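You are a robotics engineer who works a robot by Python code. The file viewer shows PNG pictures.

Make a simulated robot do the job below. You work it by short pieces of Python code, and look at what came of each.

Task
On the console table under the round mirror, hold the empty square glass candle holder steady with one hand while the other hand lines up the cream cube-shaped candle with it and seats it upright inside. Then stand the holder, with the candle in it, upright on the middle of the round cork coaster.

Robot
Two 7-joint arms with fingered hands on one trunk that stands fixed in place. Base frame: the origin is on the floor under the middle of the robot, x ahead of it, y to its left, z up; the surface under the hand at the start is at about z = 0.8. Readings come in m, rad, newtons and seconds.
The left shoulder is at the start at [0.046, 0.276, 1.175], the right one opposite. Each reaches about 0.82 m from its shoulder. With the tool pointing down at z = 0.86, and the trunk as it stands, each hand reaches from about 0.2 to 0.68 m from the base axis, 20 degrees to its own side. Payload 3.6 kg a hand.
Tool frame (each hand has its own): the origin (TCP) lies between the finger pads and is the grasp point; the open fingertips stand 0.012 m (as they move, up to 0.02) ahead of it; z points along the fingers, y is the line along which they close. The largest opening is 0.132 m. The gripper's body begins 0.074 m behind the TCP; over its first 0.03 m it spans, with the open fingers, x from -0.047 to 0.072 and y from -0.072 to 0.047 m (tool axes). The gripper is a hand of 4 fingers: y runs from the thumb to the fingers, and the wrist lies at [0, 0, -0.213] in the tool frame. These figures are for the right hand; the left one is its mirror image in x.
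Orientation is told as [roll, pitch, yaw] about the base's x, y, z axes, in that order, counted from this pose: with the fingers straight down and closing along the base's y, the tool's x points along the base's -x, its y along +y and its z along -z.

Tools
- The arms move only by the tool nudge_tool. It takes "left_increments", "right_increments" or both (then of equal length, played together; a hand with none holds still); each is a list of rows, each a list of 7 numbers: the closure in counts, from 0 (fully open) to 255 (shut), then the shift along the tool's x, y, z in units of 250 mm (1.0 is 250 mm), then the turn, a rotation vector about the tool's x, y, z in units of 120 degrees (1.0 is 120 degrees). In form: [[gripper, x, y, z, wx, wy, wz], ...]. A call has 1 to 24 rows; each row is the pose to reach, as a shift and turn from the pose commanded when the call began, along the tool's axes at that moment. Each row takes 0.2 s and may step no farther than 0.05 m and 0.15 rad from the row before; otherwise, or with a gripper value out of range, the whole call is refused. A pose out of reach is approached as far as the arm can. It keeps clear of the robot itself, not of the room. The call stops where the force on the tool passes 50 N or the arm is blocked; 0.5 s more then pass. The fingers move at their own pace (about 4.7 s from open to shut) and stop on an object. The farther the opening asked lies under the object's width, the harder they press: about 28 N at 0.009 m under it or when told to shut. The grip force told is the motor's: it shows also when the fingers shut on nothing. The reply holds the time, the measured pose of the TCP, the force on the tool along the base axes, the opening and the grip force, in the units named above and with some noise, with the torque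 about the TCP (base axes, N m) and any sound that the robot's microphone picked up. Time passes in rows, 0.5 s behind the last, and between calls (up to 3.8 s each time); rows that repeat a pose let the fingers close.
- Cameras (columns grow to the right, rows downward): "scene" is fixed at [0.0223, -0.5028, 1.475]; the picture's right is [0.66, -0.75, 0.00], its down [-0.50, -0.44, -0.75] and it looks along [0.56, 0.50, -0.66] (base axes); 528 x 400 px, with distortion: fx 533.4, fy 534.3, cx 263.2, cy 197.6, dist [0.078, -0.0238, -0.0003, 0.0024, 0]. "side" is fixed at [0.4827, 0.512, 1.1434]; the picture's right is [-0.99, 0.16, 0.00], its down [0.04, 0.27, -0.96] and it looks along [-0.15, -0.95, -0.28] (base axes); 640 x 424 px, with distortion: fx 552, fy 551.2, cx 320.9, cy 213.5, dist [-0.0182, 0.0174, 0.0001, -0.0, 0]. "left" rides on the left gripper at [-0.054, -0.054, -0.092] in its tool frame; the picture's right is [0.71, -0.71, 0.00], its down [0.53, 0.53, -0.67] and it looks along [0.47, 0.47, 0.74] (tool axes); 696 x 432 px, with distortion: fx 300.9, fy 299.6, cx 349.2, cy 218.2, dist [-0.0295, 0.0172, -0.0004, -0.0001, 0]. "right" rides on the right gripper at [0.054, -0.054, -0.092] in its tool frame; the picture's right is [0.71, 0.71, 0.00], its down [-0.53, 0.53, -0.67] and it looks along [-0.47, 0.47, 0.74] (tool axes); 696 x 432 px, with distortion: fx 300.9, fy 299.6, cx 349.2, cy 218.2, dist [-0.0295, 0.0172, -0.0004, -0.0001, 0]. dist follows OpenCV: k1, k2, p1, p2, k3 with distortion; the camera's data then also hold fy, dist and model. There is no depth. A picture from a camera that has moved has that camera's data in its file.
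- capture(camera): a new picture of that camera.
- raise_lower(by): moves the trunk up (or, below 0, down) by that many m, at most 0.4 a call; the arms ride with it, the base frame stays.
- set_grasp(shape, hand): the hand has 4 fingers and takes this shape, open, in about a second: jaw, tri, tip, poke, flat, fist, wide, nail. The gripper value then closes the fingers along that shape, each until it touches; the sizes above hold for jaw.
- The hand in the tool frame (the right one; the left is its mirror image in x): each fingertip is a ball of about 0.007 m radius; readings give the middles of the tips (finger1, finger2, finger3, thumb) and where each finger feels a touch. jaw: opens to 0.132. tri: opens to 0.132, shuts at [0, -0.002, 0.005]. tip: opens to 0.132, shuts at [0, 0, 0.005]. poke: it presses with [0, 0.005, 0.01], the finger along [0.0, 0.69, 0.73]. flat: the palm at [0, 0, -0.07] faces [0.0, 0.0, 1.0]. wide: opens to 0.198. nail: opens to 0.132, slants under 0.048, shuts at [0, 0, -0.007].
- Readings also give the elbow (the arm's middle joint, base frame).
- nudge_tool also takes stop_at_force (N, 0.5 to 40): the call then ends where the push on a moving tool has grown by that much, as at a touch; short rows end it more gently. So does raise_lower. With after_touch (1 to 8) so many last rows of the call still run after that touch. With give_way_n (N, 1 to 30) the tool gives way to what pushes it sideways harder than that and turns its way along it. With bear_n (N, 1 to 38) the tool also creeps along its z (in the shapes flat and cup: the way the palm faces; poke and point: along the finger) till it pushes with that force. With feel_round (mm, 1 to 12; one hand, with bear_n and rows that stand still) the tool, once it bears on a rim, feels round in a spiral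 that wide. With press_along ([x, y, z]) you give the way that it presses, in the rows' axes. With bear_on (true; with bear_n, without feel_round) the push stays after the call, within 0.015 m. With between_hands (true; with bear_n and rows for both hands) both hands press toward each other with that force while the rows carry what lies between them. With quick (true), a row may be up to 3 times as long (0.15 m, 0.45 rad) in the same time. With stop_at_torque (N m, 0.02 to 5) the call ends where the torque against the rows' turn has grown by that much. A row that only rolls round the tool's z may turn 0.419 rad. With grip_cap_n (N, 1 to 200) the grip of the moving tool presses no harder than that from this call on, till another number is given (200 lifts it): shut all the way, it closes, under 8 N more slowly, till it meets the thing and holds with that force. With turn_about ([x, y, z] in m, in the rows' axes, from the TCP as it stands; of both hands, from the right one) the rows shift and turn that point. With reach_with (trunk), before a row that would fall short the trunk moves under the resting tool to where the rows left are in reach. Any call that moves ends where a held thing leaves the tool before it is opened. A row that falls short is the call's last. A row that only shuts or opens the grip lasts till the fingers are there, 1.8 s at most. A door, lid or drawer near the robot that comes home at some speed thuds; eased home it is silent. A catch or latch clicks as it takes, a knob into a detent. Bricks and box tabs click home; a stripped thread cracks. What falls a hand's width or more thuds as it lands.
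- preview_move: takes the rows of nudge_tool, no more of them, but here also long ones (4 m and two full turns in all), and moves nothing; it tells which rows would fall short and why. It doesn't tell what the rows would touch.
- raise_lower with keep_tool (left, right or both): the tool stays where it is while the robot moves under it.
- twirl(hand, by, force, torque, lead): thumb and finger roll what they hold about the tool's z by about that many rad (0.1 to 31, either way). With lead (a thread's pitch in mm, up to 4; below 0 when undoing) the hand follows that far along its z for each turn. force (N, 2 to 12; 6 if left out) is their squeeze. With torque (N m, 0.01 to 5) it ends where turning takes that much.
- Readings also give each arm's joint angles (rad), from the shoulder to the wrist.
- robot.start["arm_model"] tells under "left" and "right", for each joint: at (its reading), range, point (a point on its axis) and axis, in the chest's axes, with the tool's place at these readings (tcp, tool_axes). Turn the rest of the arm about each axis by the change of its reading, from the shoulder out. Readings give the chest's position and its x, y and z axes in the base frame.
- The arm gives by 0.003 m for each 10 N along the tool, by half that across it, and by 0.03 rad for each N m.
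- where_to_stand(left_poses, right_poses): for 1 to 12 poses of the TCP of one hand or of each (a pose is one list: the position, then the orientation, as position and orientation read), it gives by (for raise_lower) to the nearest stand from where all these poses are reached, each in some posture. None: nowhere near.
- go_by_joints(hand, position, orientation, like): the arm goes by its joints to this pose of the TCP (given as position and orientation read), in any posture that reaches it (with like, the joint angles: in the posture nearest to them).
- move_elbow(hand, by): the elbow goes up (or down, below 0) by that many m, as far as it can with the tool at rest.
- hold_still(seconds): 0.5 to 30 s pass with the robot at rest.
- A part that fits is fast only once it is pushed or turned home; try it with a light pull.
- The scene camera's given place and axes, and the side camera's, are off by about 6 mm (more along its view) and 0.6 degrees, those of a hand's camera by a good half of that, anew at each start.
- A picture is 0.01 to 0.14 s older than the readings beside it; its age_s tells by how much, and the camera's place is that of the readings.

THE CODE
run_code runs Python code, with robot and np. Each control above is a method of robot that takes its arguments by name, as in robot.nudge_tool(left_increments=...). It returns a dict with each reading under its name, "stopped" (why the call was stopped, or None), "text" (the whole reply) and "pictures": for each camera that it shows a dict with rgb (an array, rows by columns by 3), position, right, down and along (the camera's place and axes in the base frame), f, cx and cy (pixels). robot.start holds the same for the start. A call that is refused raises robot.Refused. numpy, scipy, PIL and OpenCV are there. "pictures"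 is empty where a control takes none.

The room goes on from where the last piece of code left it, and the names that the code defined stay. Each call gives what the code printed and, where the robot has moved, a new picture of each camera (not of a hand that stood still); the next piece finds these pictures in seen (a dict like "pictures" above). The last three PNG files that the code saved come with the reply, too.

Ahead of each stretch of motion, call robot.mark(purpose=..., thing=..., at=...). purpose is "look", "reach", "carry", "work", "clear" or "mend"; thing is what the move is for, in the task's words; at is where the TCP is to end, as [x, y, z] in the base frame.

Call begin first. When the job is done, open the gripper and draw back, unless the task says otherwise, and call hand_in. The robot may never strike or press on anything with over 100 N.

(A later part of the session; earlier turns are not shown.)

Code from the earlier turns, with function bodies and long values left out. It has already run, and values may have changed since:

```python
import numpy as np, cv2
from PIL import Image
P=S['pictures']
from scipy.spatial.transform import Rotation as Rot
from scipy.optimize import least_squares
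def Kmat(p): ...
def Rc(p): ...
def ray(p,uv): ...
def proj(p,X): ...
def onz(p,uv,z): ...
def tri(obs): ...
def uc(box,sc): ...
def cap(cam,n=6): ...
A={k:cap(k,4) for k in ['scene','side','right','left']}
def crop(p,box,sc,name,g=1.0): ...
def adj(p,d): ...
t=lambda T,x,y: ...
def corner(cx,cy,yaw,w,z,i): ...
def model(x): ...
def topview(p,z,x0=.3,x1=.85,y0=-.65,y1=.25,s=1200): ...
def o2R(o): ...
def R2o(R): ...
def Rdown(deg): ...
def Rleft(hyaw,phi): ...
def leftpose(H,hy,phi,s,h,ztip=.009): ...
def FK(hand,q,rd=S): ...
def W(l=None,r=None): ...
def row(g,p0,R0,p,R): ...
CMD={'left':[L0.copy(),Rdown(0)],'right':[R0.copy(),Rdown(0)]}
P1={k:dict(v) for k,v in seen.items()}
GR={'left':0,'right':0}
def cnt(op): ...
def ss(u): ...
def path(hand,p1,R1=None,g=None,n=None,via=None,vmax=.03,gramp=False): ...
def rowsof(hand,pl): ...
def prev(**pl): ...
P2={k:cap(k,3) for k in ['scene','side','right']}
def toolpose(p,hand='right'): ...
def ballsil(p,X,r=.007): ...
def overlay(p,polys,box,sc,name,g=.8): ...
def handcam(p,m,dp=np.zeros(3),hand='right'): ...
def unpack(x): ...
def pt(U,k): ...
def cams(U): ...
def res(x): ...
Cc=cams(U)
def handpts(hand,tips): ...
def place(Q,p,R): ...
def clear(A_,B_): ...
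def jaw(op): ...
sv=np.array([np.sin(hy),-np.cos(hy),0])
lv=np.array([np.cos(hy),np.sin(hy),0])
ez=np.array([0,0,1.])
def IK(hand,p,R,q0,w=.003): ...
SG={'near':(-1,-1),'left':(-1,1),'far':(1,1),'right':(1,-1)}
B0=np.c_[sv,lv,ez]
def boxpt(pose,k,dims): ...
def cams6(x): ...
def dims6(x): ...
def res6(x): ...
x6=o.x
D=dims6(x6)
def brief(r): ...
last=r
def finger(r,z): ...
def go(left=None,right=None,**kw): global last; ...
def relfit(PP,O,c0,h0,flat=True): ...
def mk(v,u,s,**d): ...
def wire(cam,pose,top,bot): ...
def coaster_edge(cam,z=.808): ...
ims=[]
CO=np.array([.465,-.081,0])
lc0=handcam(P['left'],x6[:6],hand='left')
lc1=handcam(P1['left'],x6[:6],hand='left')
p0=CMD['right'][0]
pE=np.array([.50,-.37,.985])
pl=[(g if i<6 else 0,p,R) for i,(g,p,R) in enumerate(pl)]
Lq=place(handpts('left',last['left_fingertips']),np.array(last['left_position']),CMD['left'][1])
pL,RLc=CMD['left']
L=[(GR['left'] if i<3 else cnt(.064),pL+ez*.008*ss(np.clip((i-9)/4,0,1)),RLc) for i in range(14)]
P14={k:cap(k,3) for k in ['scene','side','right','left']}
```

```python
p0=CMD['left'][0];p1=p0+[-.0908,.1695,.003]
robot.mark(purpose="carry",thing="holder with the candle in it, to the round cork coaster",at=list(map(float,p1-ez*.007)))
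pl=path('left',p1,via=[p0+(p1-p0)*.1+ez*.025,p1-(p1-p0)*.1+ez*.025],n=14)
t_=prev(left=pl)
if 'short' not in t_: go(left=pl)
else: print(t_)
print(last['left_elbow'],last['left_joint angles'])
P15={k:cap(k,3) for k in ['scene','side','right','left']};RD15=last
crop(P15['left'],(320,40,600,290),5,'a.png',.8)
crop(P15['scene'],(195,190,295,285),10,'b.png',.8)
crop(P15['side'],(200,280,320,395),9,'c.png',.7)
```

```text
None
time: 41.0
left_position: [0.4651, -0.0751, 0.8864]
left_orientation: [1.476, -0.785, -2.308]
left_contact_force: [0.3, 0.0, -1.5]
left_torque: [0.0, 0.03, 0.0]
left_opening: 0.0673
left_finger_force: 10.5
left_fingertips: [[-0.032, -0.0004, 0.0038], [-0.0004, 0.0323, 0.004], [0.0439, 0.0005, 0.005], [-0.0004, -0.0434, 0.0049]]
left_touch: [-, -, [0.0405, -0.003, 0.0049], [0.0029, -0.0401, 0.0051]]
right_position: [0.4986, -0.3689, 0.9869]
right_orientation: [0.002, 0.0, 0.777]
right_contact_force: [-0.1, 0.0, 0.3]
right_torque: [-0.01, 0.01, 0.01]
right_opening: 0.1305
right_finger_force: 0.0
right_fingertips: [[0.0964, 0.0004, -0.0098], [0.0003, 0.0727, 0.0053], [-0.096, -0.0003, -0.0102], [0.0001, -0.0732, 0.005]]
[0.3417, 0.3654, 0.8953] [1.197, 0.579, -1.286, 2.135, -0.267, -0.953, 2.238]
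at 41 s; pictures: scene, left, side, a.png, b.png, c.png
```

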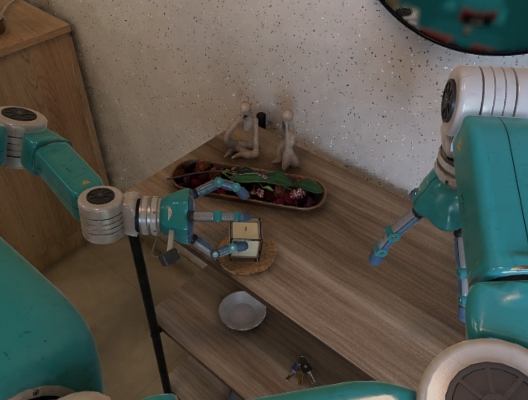

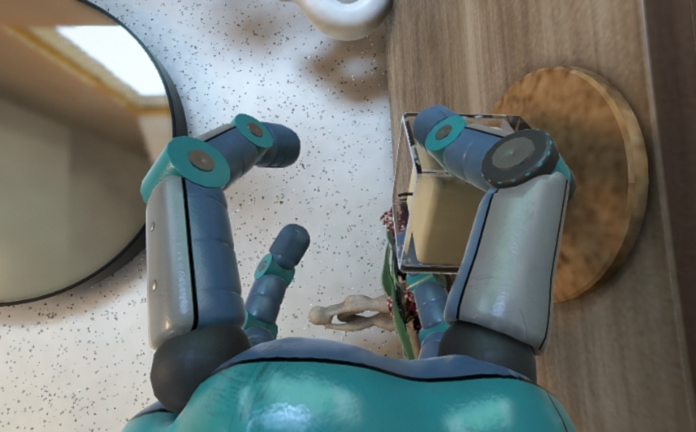

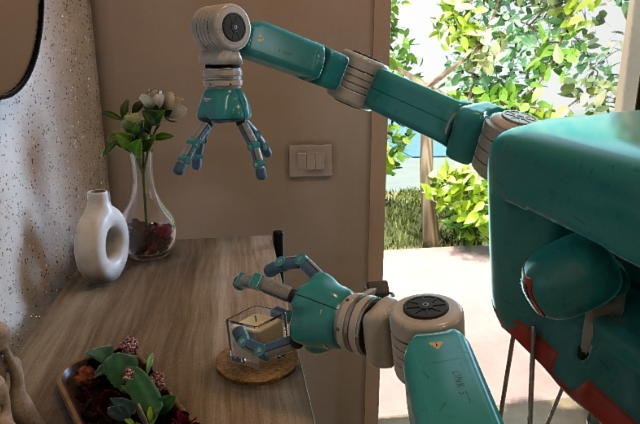

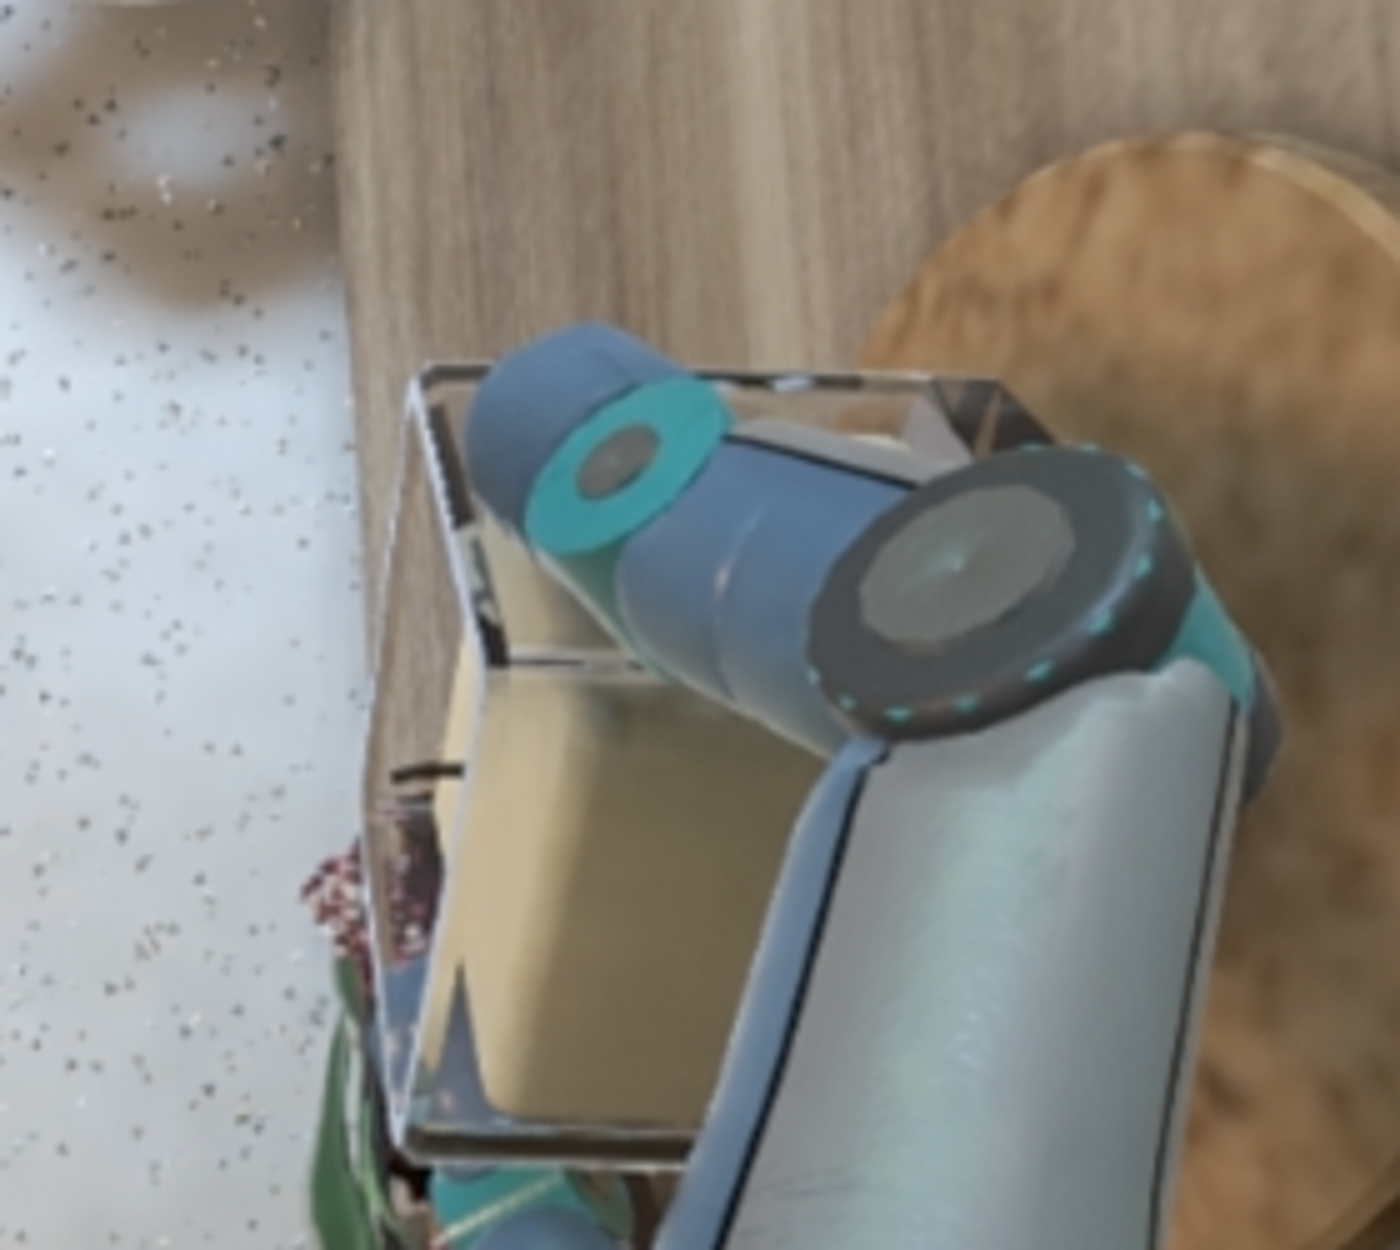

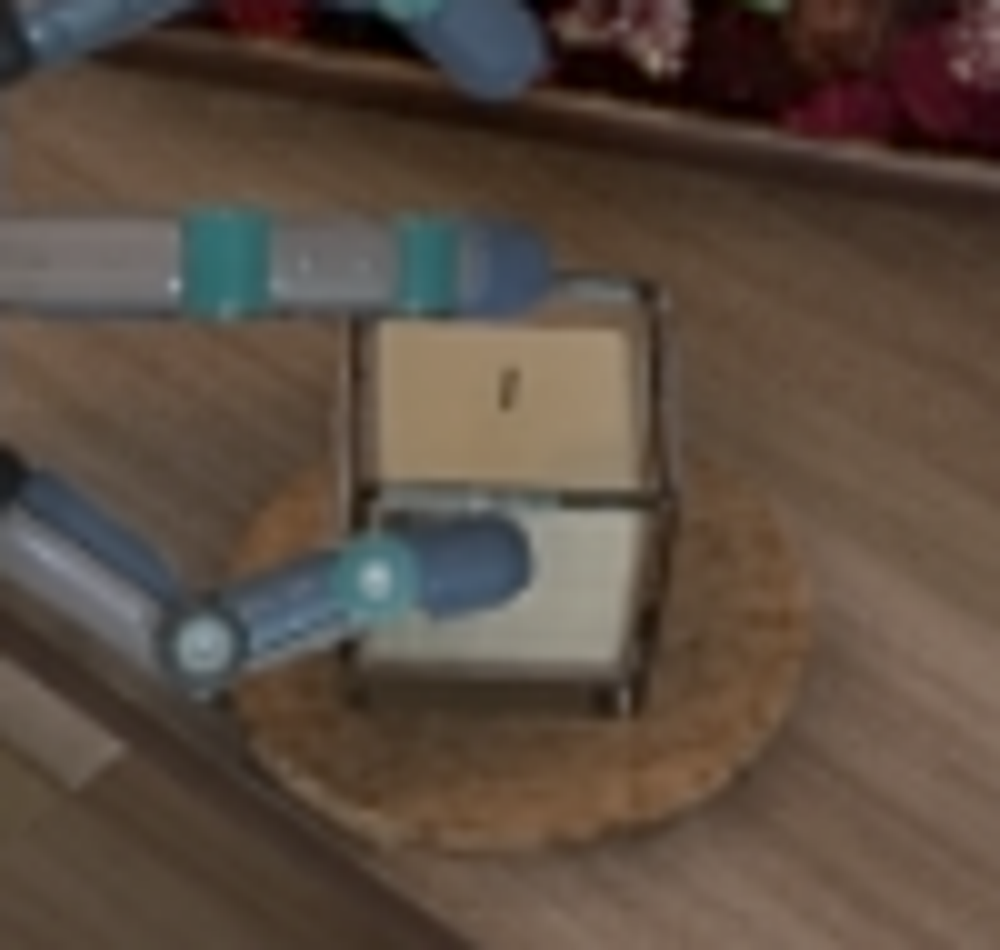

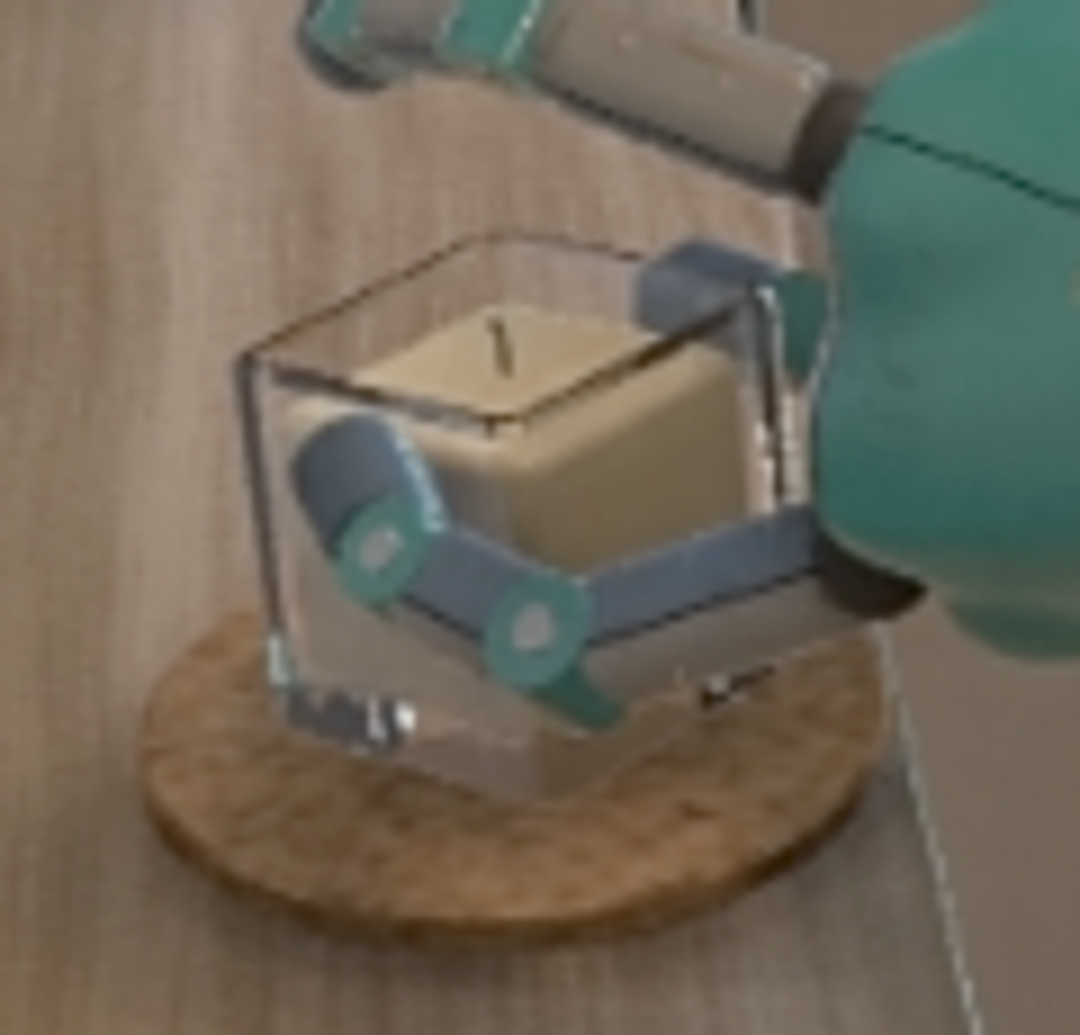

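```python
O=mk('left',uc((320,40),5),1,h_near=(488,668),h_left=(408,1145),h_far=(366,800),h_right=(415,390),hb_right=(1000,378))
O+=mk('side',uc((200,280),9),.5,h_far=(246,358),h_left=(497,426),h_near=(760,287),h_right=(494,232),hb_far=(284,722),hb_left=(542,808))
O+=mk('scene',uc((195,190),10),.5,h_far=(655,292),h_right=(668,498),h_near=(360,492),hb_right=(638,718),hb_near=(352,708))
D['hb']=(.0502,.051)
def f(y):
    Cx=dict(left=handcam(P15['left'],x6[:6],y[6:9],'left'),side=Cc['side'],scene=Cc['scene'])
    return np.r_[np.concatenate([(proj(Cx[v],boxpt(y[:6],k,D))[0]-uv)/s for v,k,uv,s in O]),y[6:9]/.002]
o=least_squares(f,np.r_[.469,-.081,.863,np.zeros(6)],x_scale=.001);yh=o.x
hb=np.mean([boxpt(yh[:6],'hb_'+n,D) for n in SG],0)
print(yh,np.degrees(B0.T@yh[3:6]),hb,np.sqrt(np.mean(o.fun**2)))
cl=handcam(P15['left'],x6[:6],yh[6:9],'left');tt=np.linspace(0,6.283,80)
overlay(cl,[proj(cl,np.c_[.469+.05*np.cos(tt),-.081+.05*np.sin(tt),np.full(80,.8075)])],(440,40,680,320),4,'a.png')
```

```text
[ 0.469  -0.0827  0.8635  0.0768  0.0752  0.0082 -0.0003 -0.0016  0.0028] [-0.0878  6.1579  0.4712] [ 0.4651 -0.0788  0.8128] 1.1551199557748904
at 41 s; pictures: a.png
```

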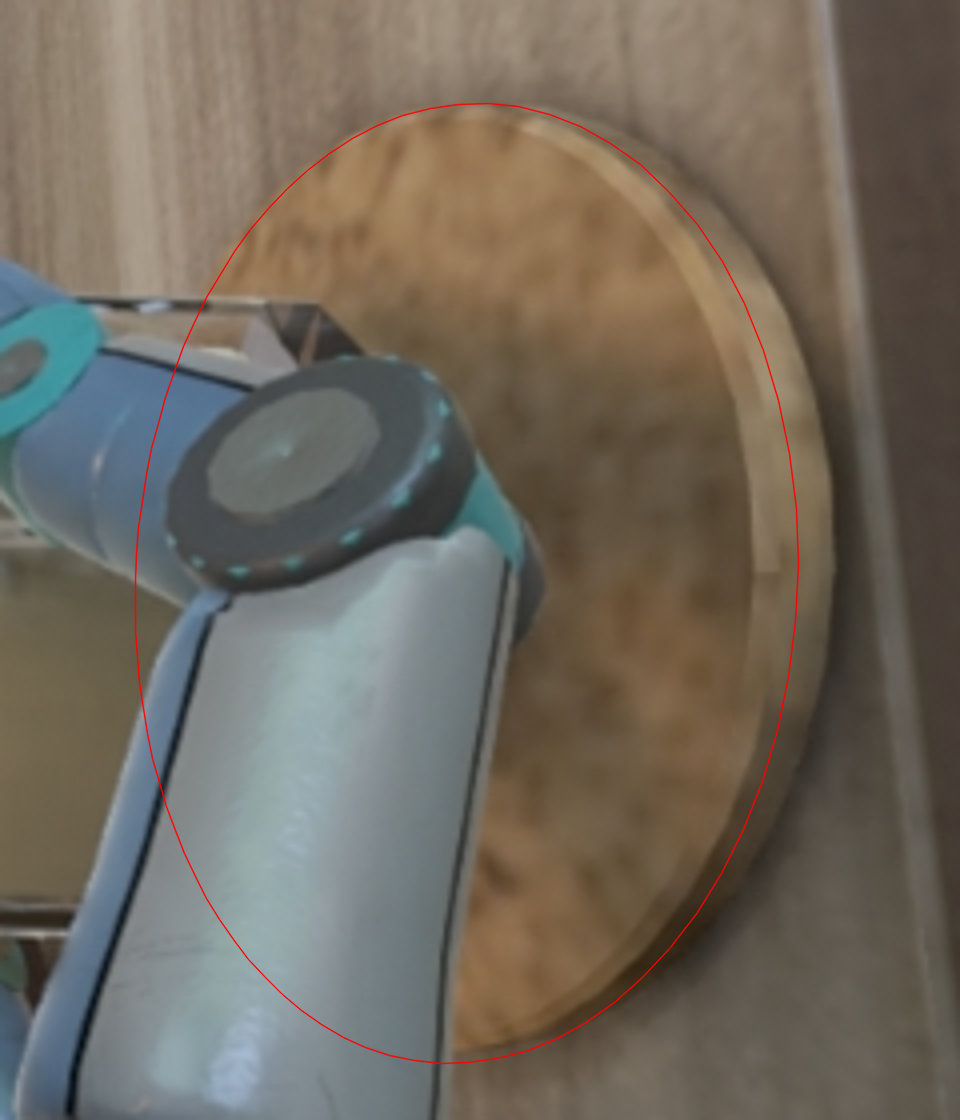

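```python
p0,Ra=CMD['left'];pin_t=np.array([.0218,-.0218,.005]);pin=p0+Ra@pin_t
pl=[]
for a_,dz in [(1.5,.001),(3.5,.002),(5,.0033),(5.7,.0046),(5.7,.0058),(5.7,.007),(5.7,.008)]:
    R=Rot.from_rotvec(-lv*np.radians(a_)).as_matrix()@Ra
    pl.append((GR['left'],pin+np.array([.0006,.001,0])*a_/5.7-ez*dz-R@pin_t,R))
t_=prev(left=pl)
if 'short' not in t_: go(left=pl,stop_at_force=2.5)
else: print(t_)
P16={k:cap(k,3) for k in ['scene','side','right','left']};RD16=last
crop(P16['left'],(380,40,660,310),4,'a.png',.8)
crop(P16['scene'],(195,190,295,285),10,'b.png',.8)
crop(P16['side'],(200,280,320,395),9,'c.png',.7)
```

```text
stopped in row 6 (left hand): the force on the tool changed by as much as was asked; the commanded pose now lies on the row's line, as far along as the tool got
time: 42.8
left_position: [0.4633, -0.0722, 0.8818]
left_orientation: [1.614, -0.785, -2.404]
left_contact_force: [-0.2, 1.2, 0.3]
left_torque: [0.0, -0.04, -0.02]
left_opening: 0.0673
left_finger_force: 4.7
left_fingertips: [[-0.0322, 0.0001, 0.004], [-0.0004, 0.0323, 0.004], [0.0439, 0.0005, 0.005], [-0.0004, -0.0434, 0.0049]]
left_touch: [-, -, [0.0411, -0.0031, 0.0047], [0.0026, -0.0402, 0.0043]]
right_position: [0.4984, -0.3689, 0.9869]
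right_orientation: [0.002, 0.0, 0.777]
right_contact_force: [-0.6, -0.5, -0.7]
right_torque: [-0.04, 0.02, -0.01]
right_opening: 0.1305
right_finger_force: 0.1
right_fingertips: [[0.0964, 0.0004, -0.0098], [0.0003, 0.0727, 0.0053], [-0.096, -0.0003, -0.0102], [0.0001, -0.0732, 0.005]]
stopped in row 6 (left hand): the force on the tool changed by as much as was asked; the commanded pose now lies on the row's line, as far along as the tool got
at 43 s; pictures: scene, left, side, a.png, b.png, c.png
```

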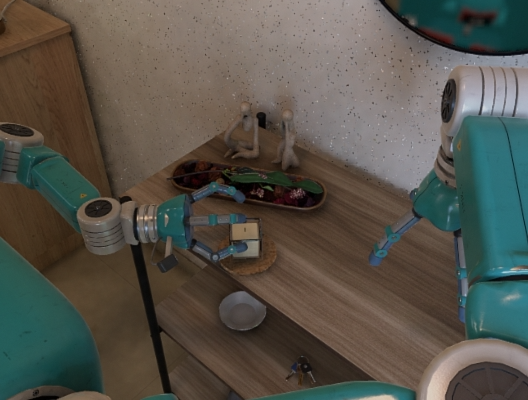

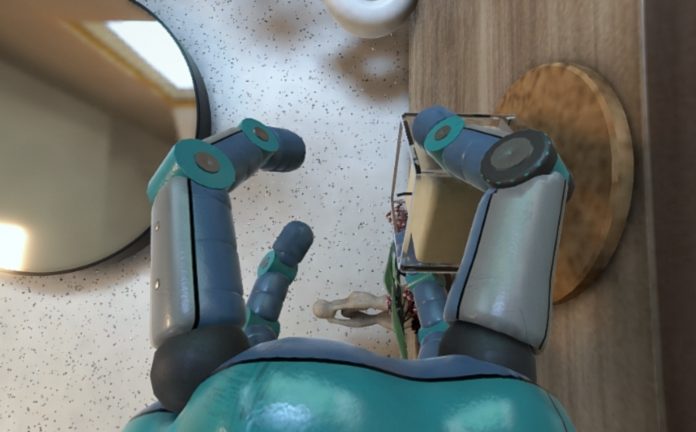

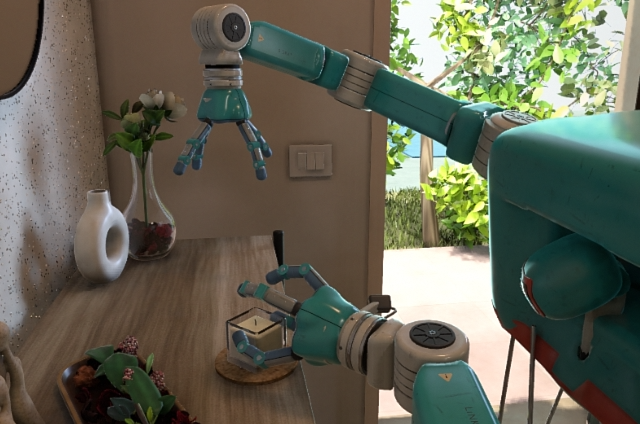

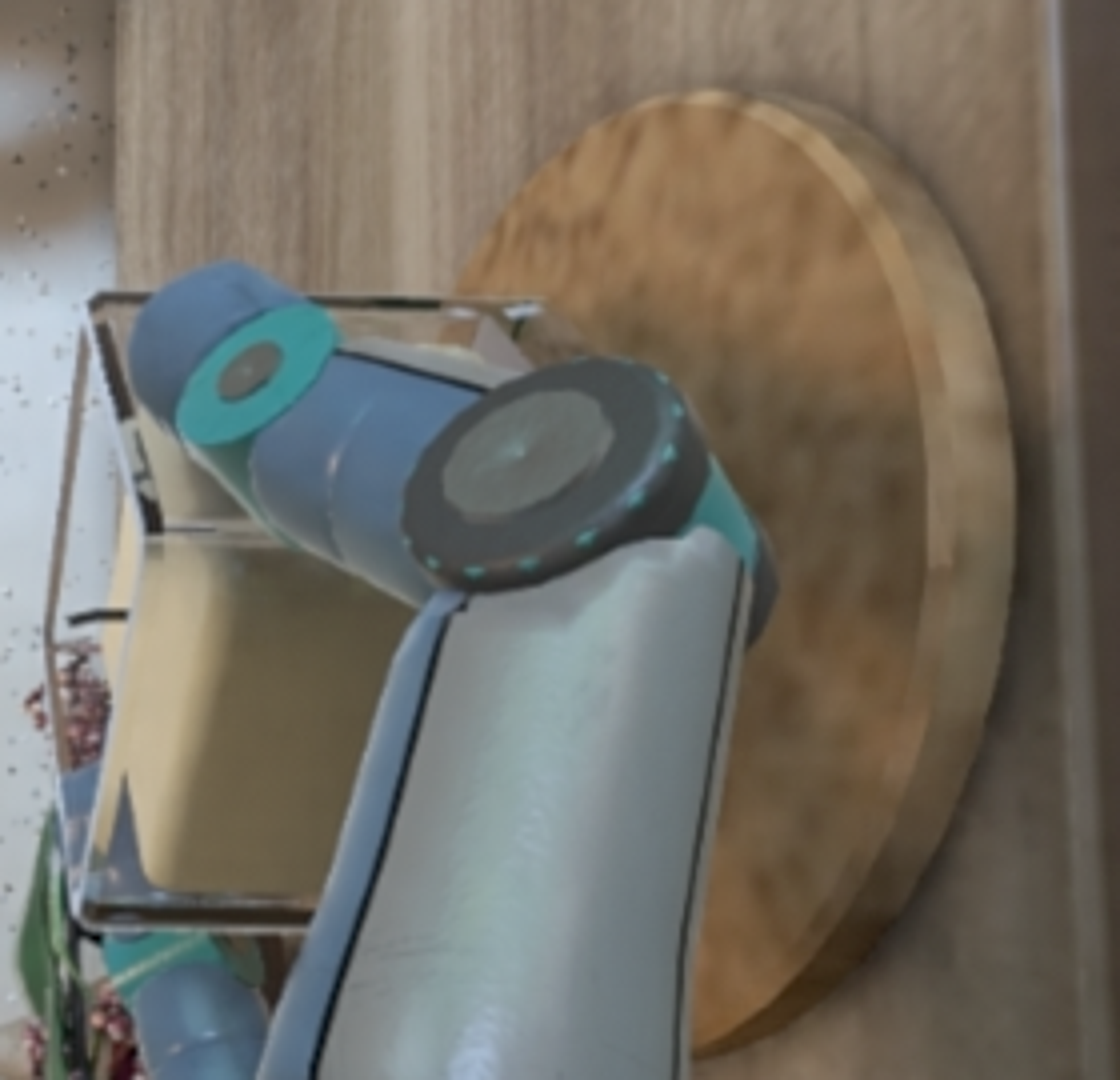

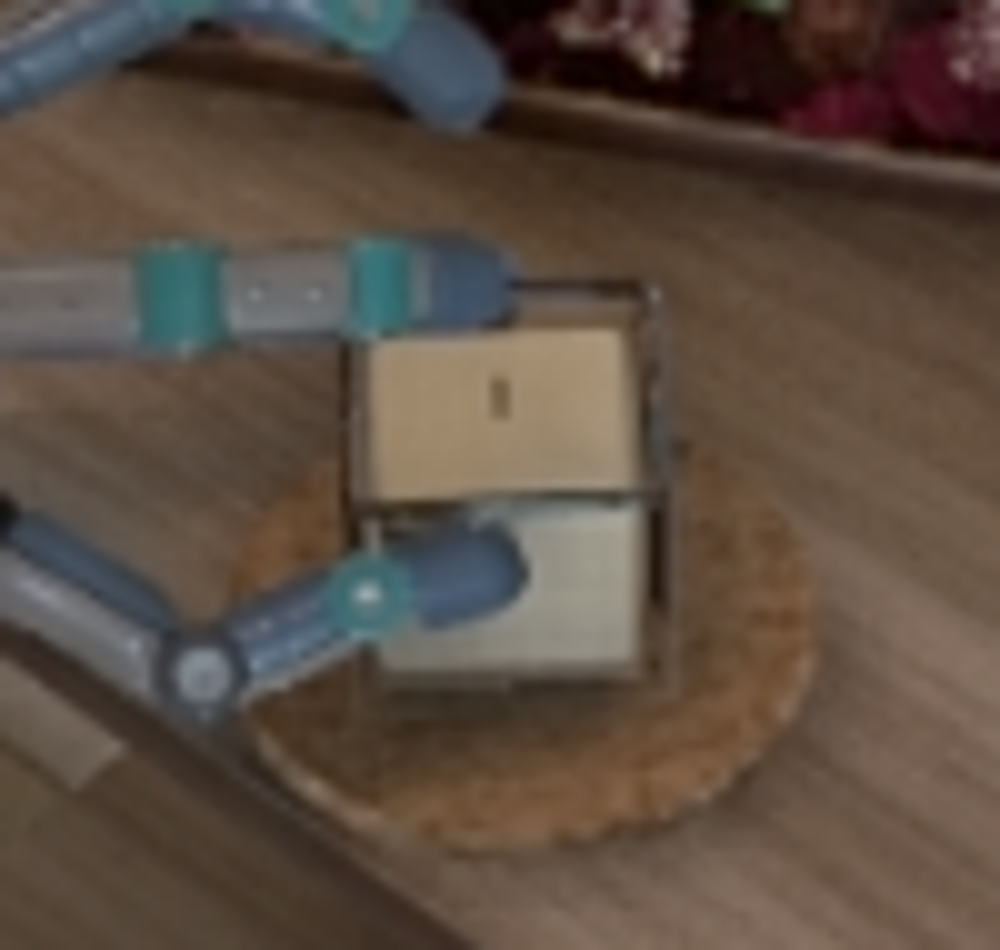

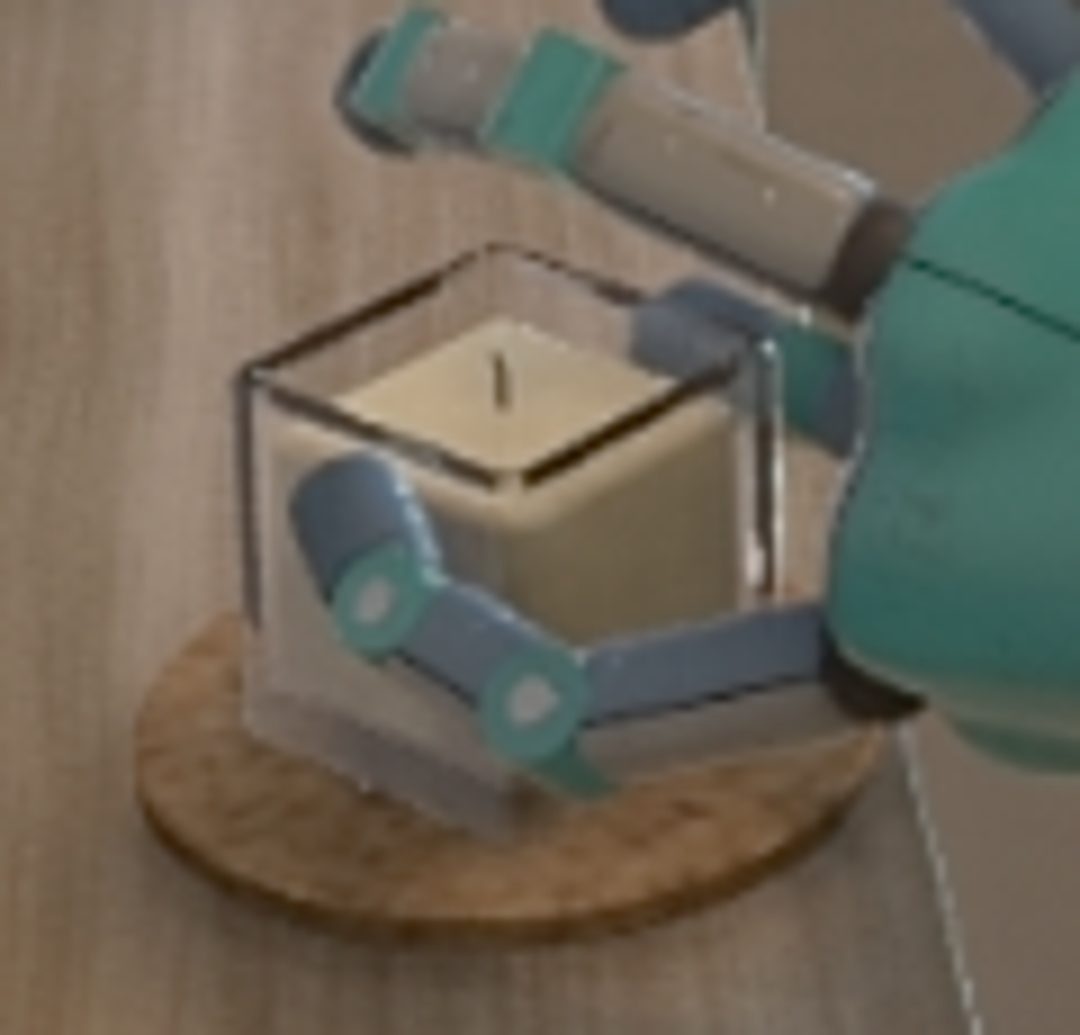

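```python
p0,Ra=CMD['left'];pE=p0-sv*.075+ez*.115;RE=Rot.from_rotvec(lv*np.radians(18)).as_matrix()@Ra
robot.mark(purpose="clear",thing="holder with the candle in it",at=list(map(float,pE)))
pl=[(cnt(.095),p0,Ra)]+path('left',pE,RE,g=0,via=[p0-sv*.05+ez*.03],n=11)
t_=prev(left=pl);print(t_)
if 'short' not in t_: go(left=pl)
P17={k:cap(k,4) for k in ['scene','side','right','left']};RD17=last
crop(P17['scene'],(195,190,295,285),10,'b.png',.8)
crop(P17['side'],(200,280,320,395),9,'c.png',.7)
Image.fromarray(np.vstack([np.hstack([A['side']['rgb'][:,:528],P17['side']['rgb'][:,:528]]),np.hstack([P2['scene']['rgb'],P17['scene']['rgb']])])).save('a.png')
```

```text
every row is in reach
left fingertips at the last pose, as now bent (base frame): [[0.403, -0.04, 1.016], [0.435, -0.008, 1.016], [0.432, 0.008, 0.965], [0.387, -0.035, 0.965]]
None
time: 46.8
left_position: [0.4121, -0.0169, 0.9967]
left_orientation: [1.183, -0.751, -2.103]
left_contact_force: [0.2, 0.4, 0.4]
left_torque: [-0.02, -0.02, 0.01]
left_opening: 0.1318
left_finger_force: 0.0
left_fingertips: [[-0.0728, -0.0003, 0.0053], [-0.0005, 0.0715, 0.0051], [0.0727, -0.0005, 0.0044], [-0.0001, -0.0723, 0.0062]]
right_position: [0.4985, -0.3688, 0.987]
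right_orientation: [0.002, 0.0, 0.777]
right_contact_force: [0.2, -0.3, -0.1]
right_torque: [0.01, -0.01, -0.01]
right_opening: 0.1305
right_finger_force: 0.2
right_fingertips: [[0.0964, 0.0004, -0.0098], [0.0003, 0.0727, 0.0053], [-0.096, -0.0003, -0.0102], [0.0001, -0.0732, 0.005]]
at 47 s; pictures: scene, left, side, b.png, c.png, a.png
```

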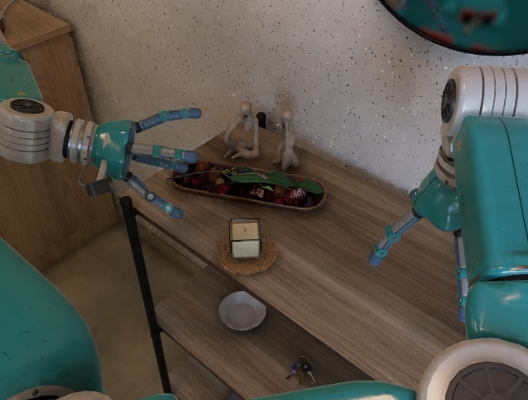

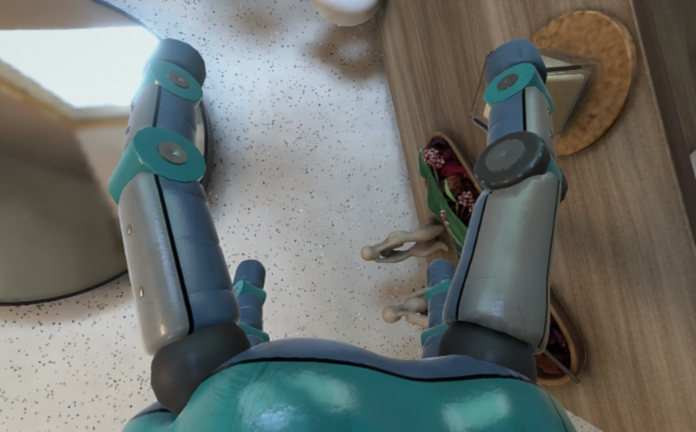

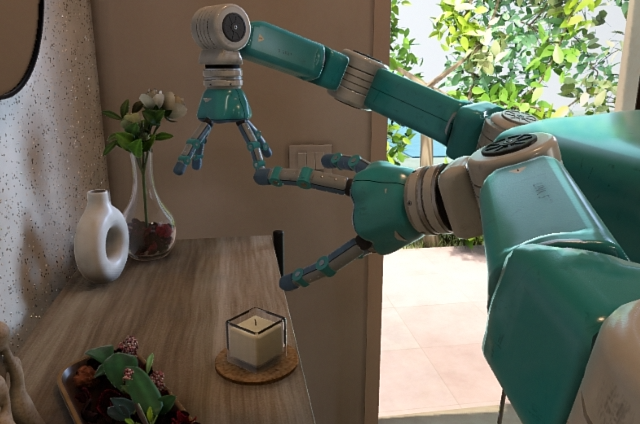

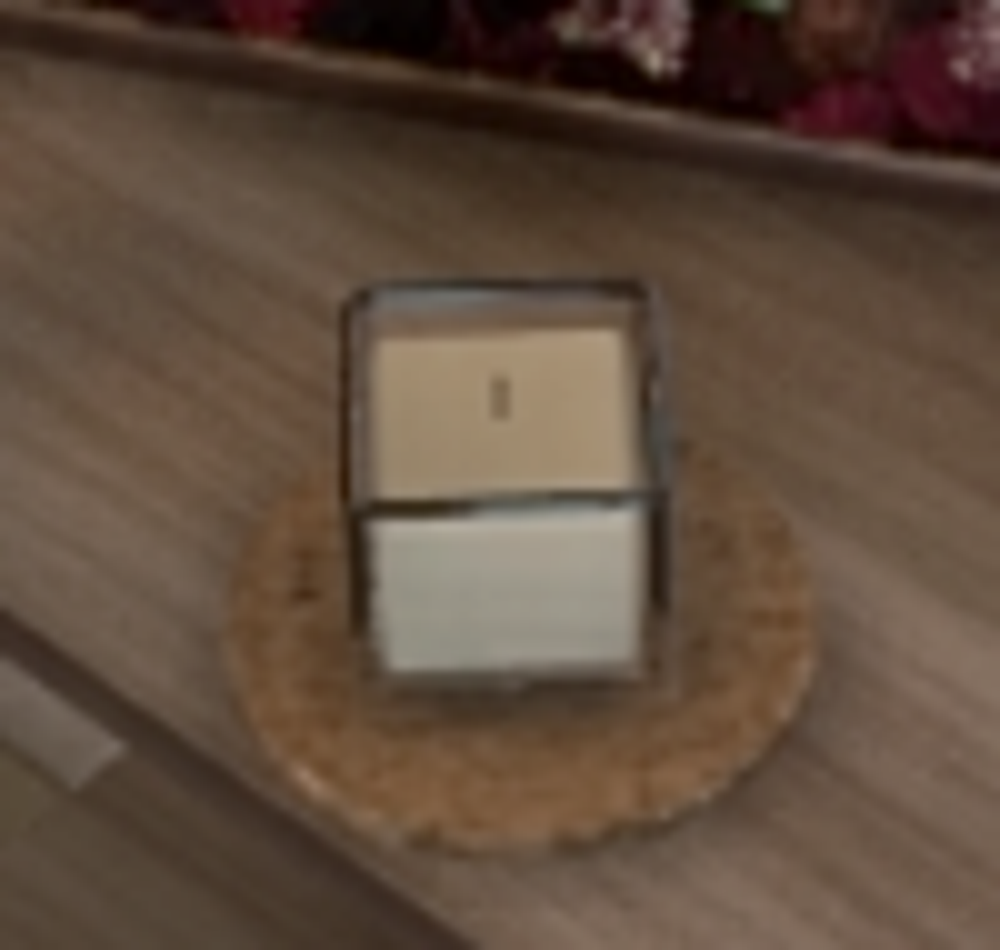

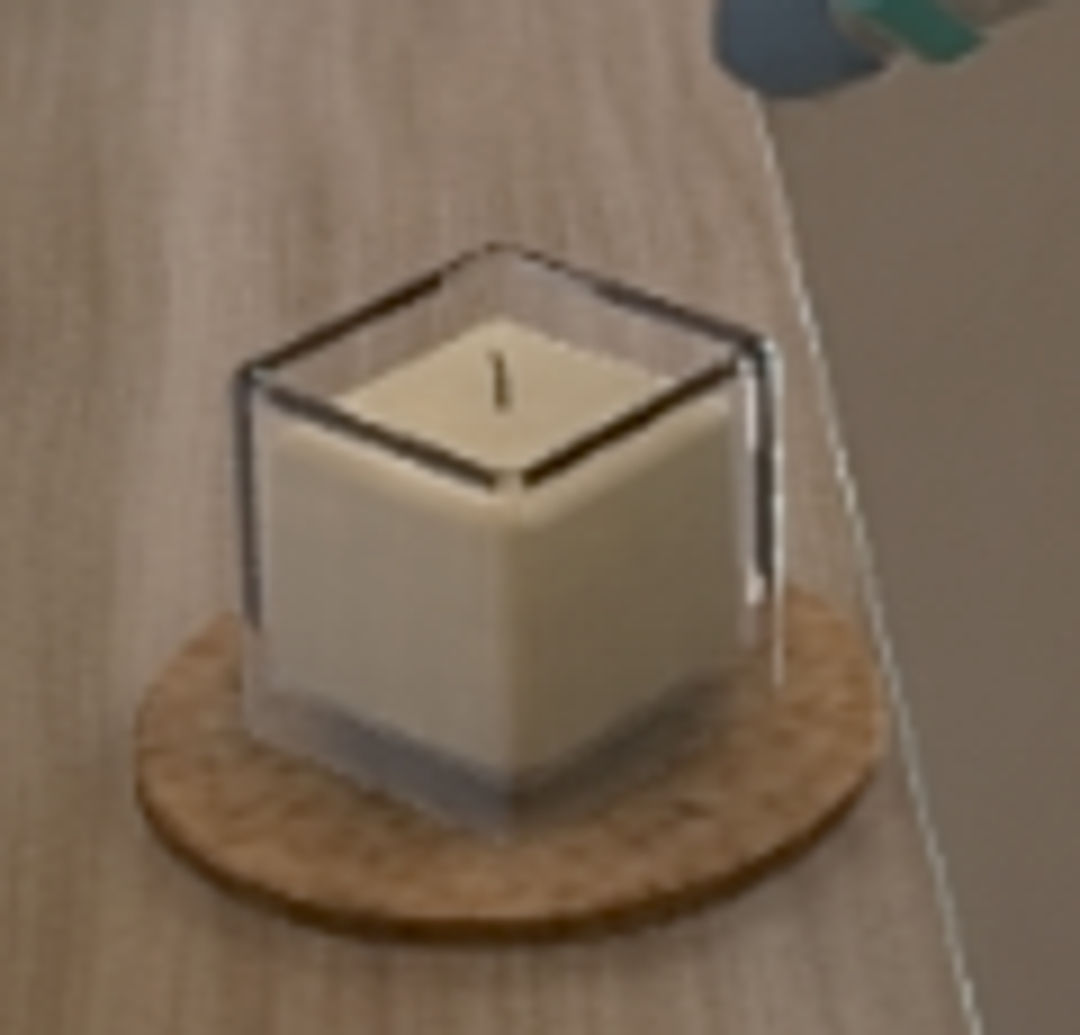

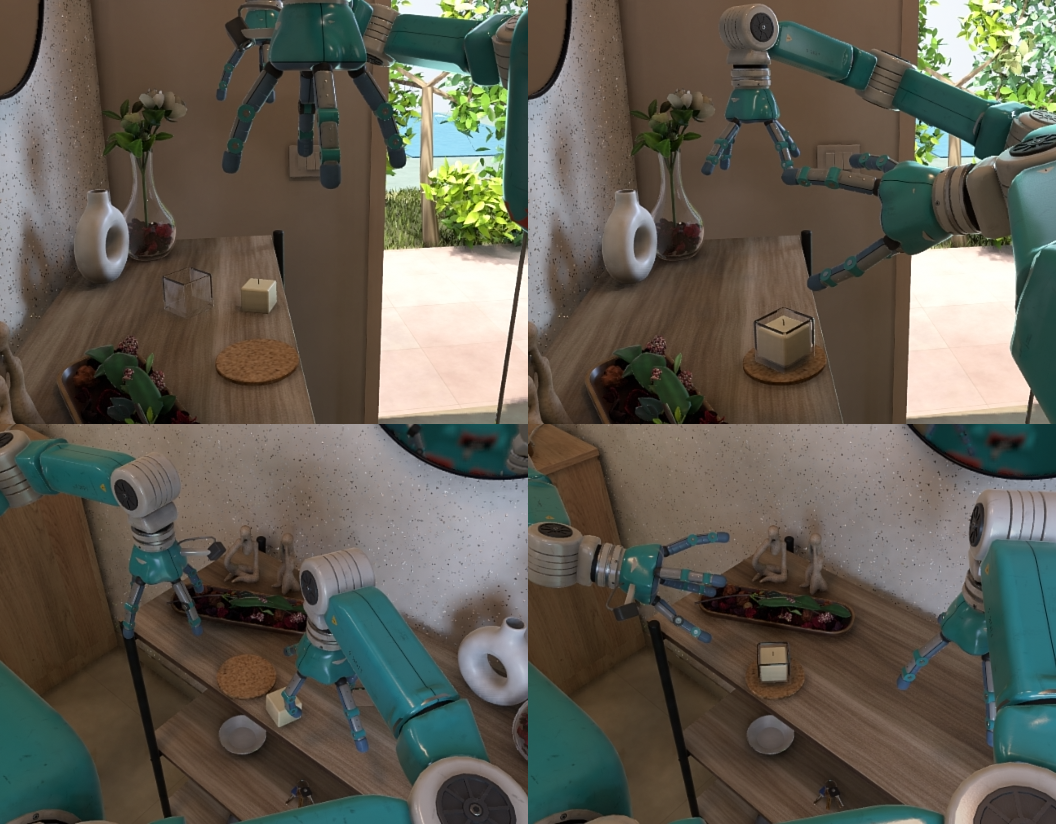

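```python
O=mk('side',uc((200,280),9),.5,h_far=(248,374),h_left=(509,487),h_near=(763,346),h_right=(497,245),hb_far=(247,735),hb_left=(507,848))
O+=mk('scene',uc((195,190),10),.5,h_far=(652,291),h_right=(665,496),h_near=(355,510),h_left=(352,297))
o=least_squares(lambda y:np.concatenate([(proj(Cc[v],boxpt(y,k,D))[0]-uv)/s for v,k,uv,s in O]),np.r_[.469,-.081,.86,0,0,0],x_scale=.001)
print(o.x[:3],np.degrees(o.x[3:]),'offset from the middle (mm)',1000*(o.x[:2]-[.4695,-.0812]))
print('wick base',tri([(Cc['side'],uc((200,280),9)(504,409)),(Cc['scene'],uc((195,190),10)(501,417))])[0]-o.x[:3])
```

```text
[ 0.4689 -0.0804  0.8594] [-0.4174 -0.3098 -0.0747] offset from the middle (mm) [-0.5924  0.8009]
wick base [ 0.0002  0.0016 -0.0061]
at 47 s; pictures: none, as the robot has not moved
```

Request:
hand_in()

```text
Handed in.
```

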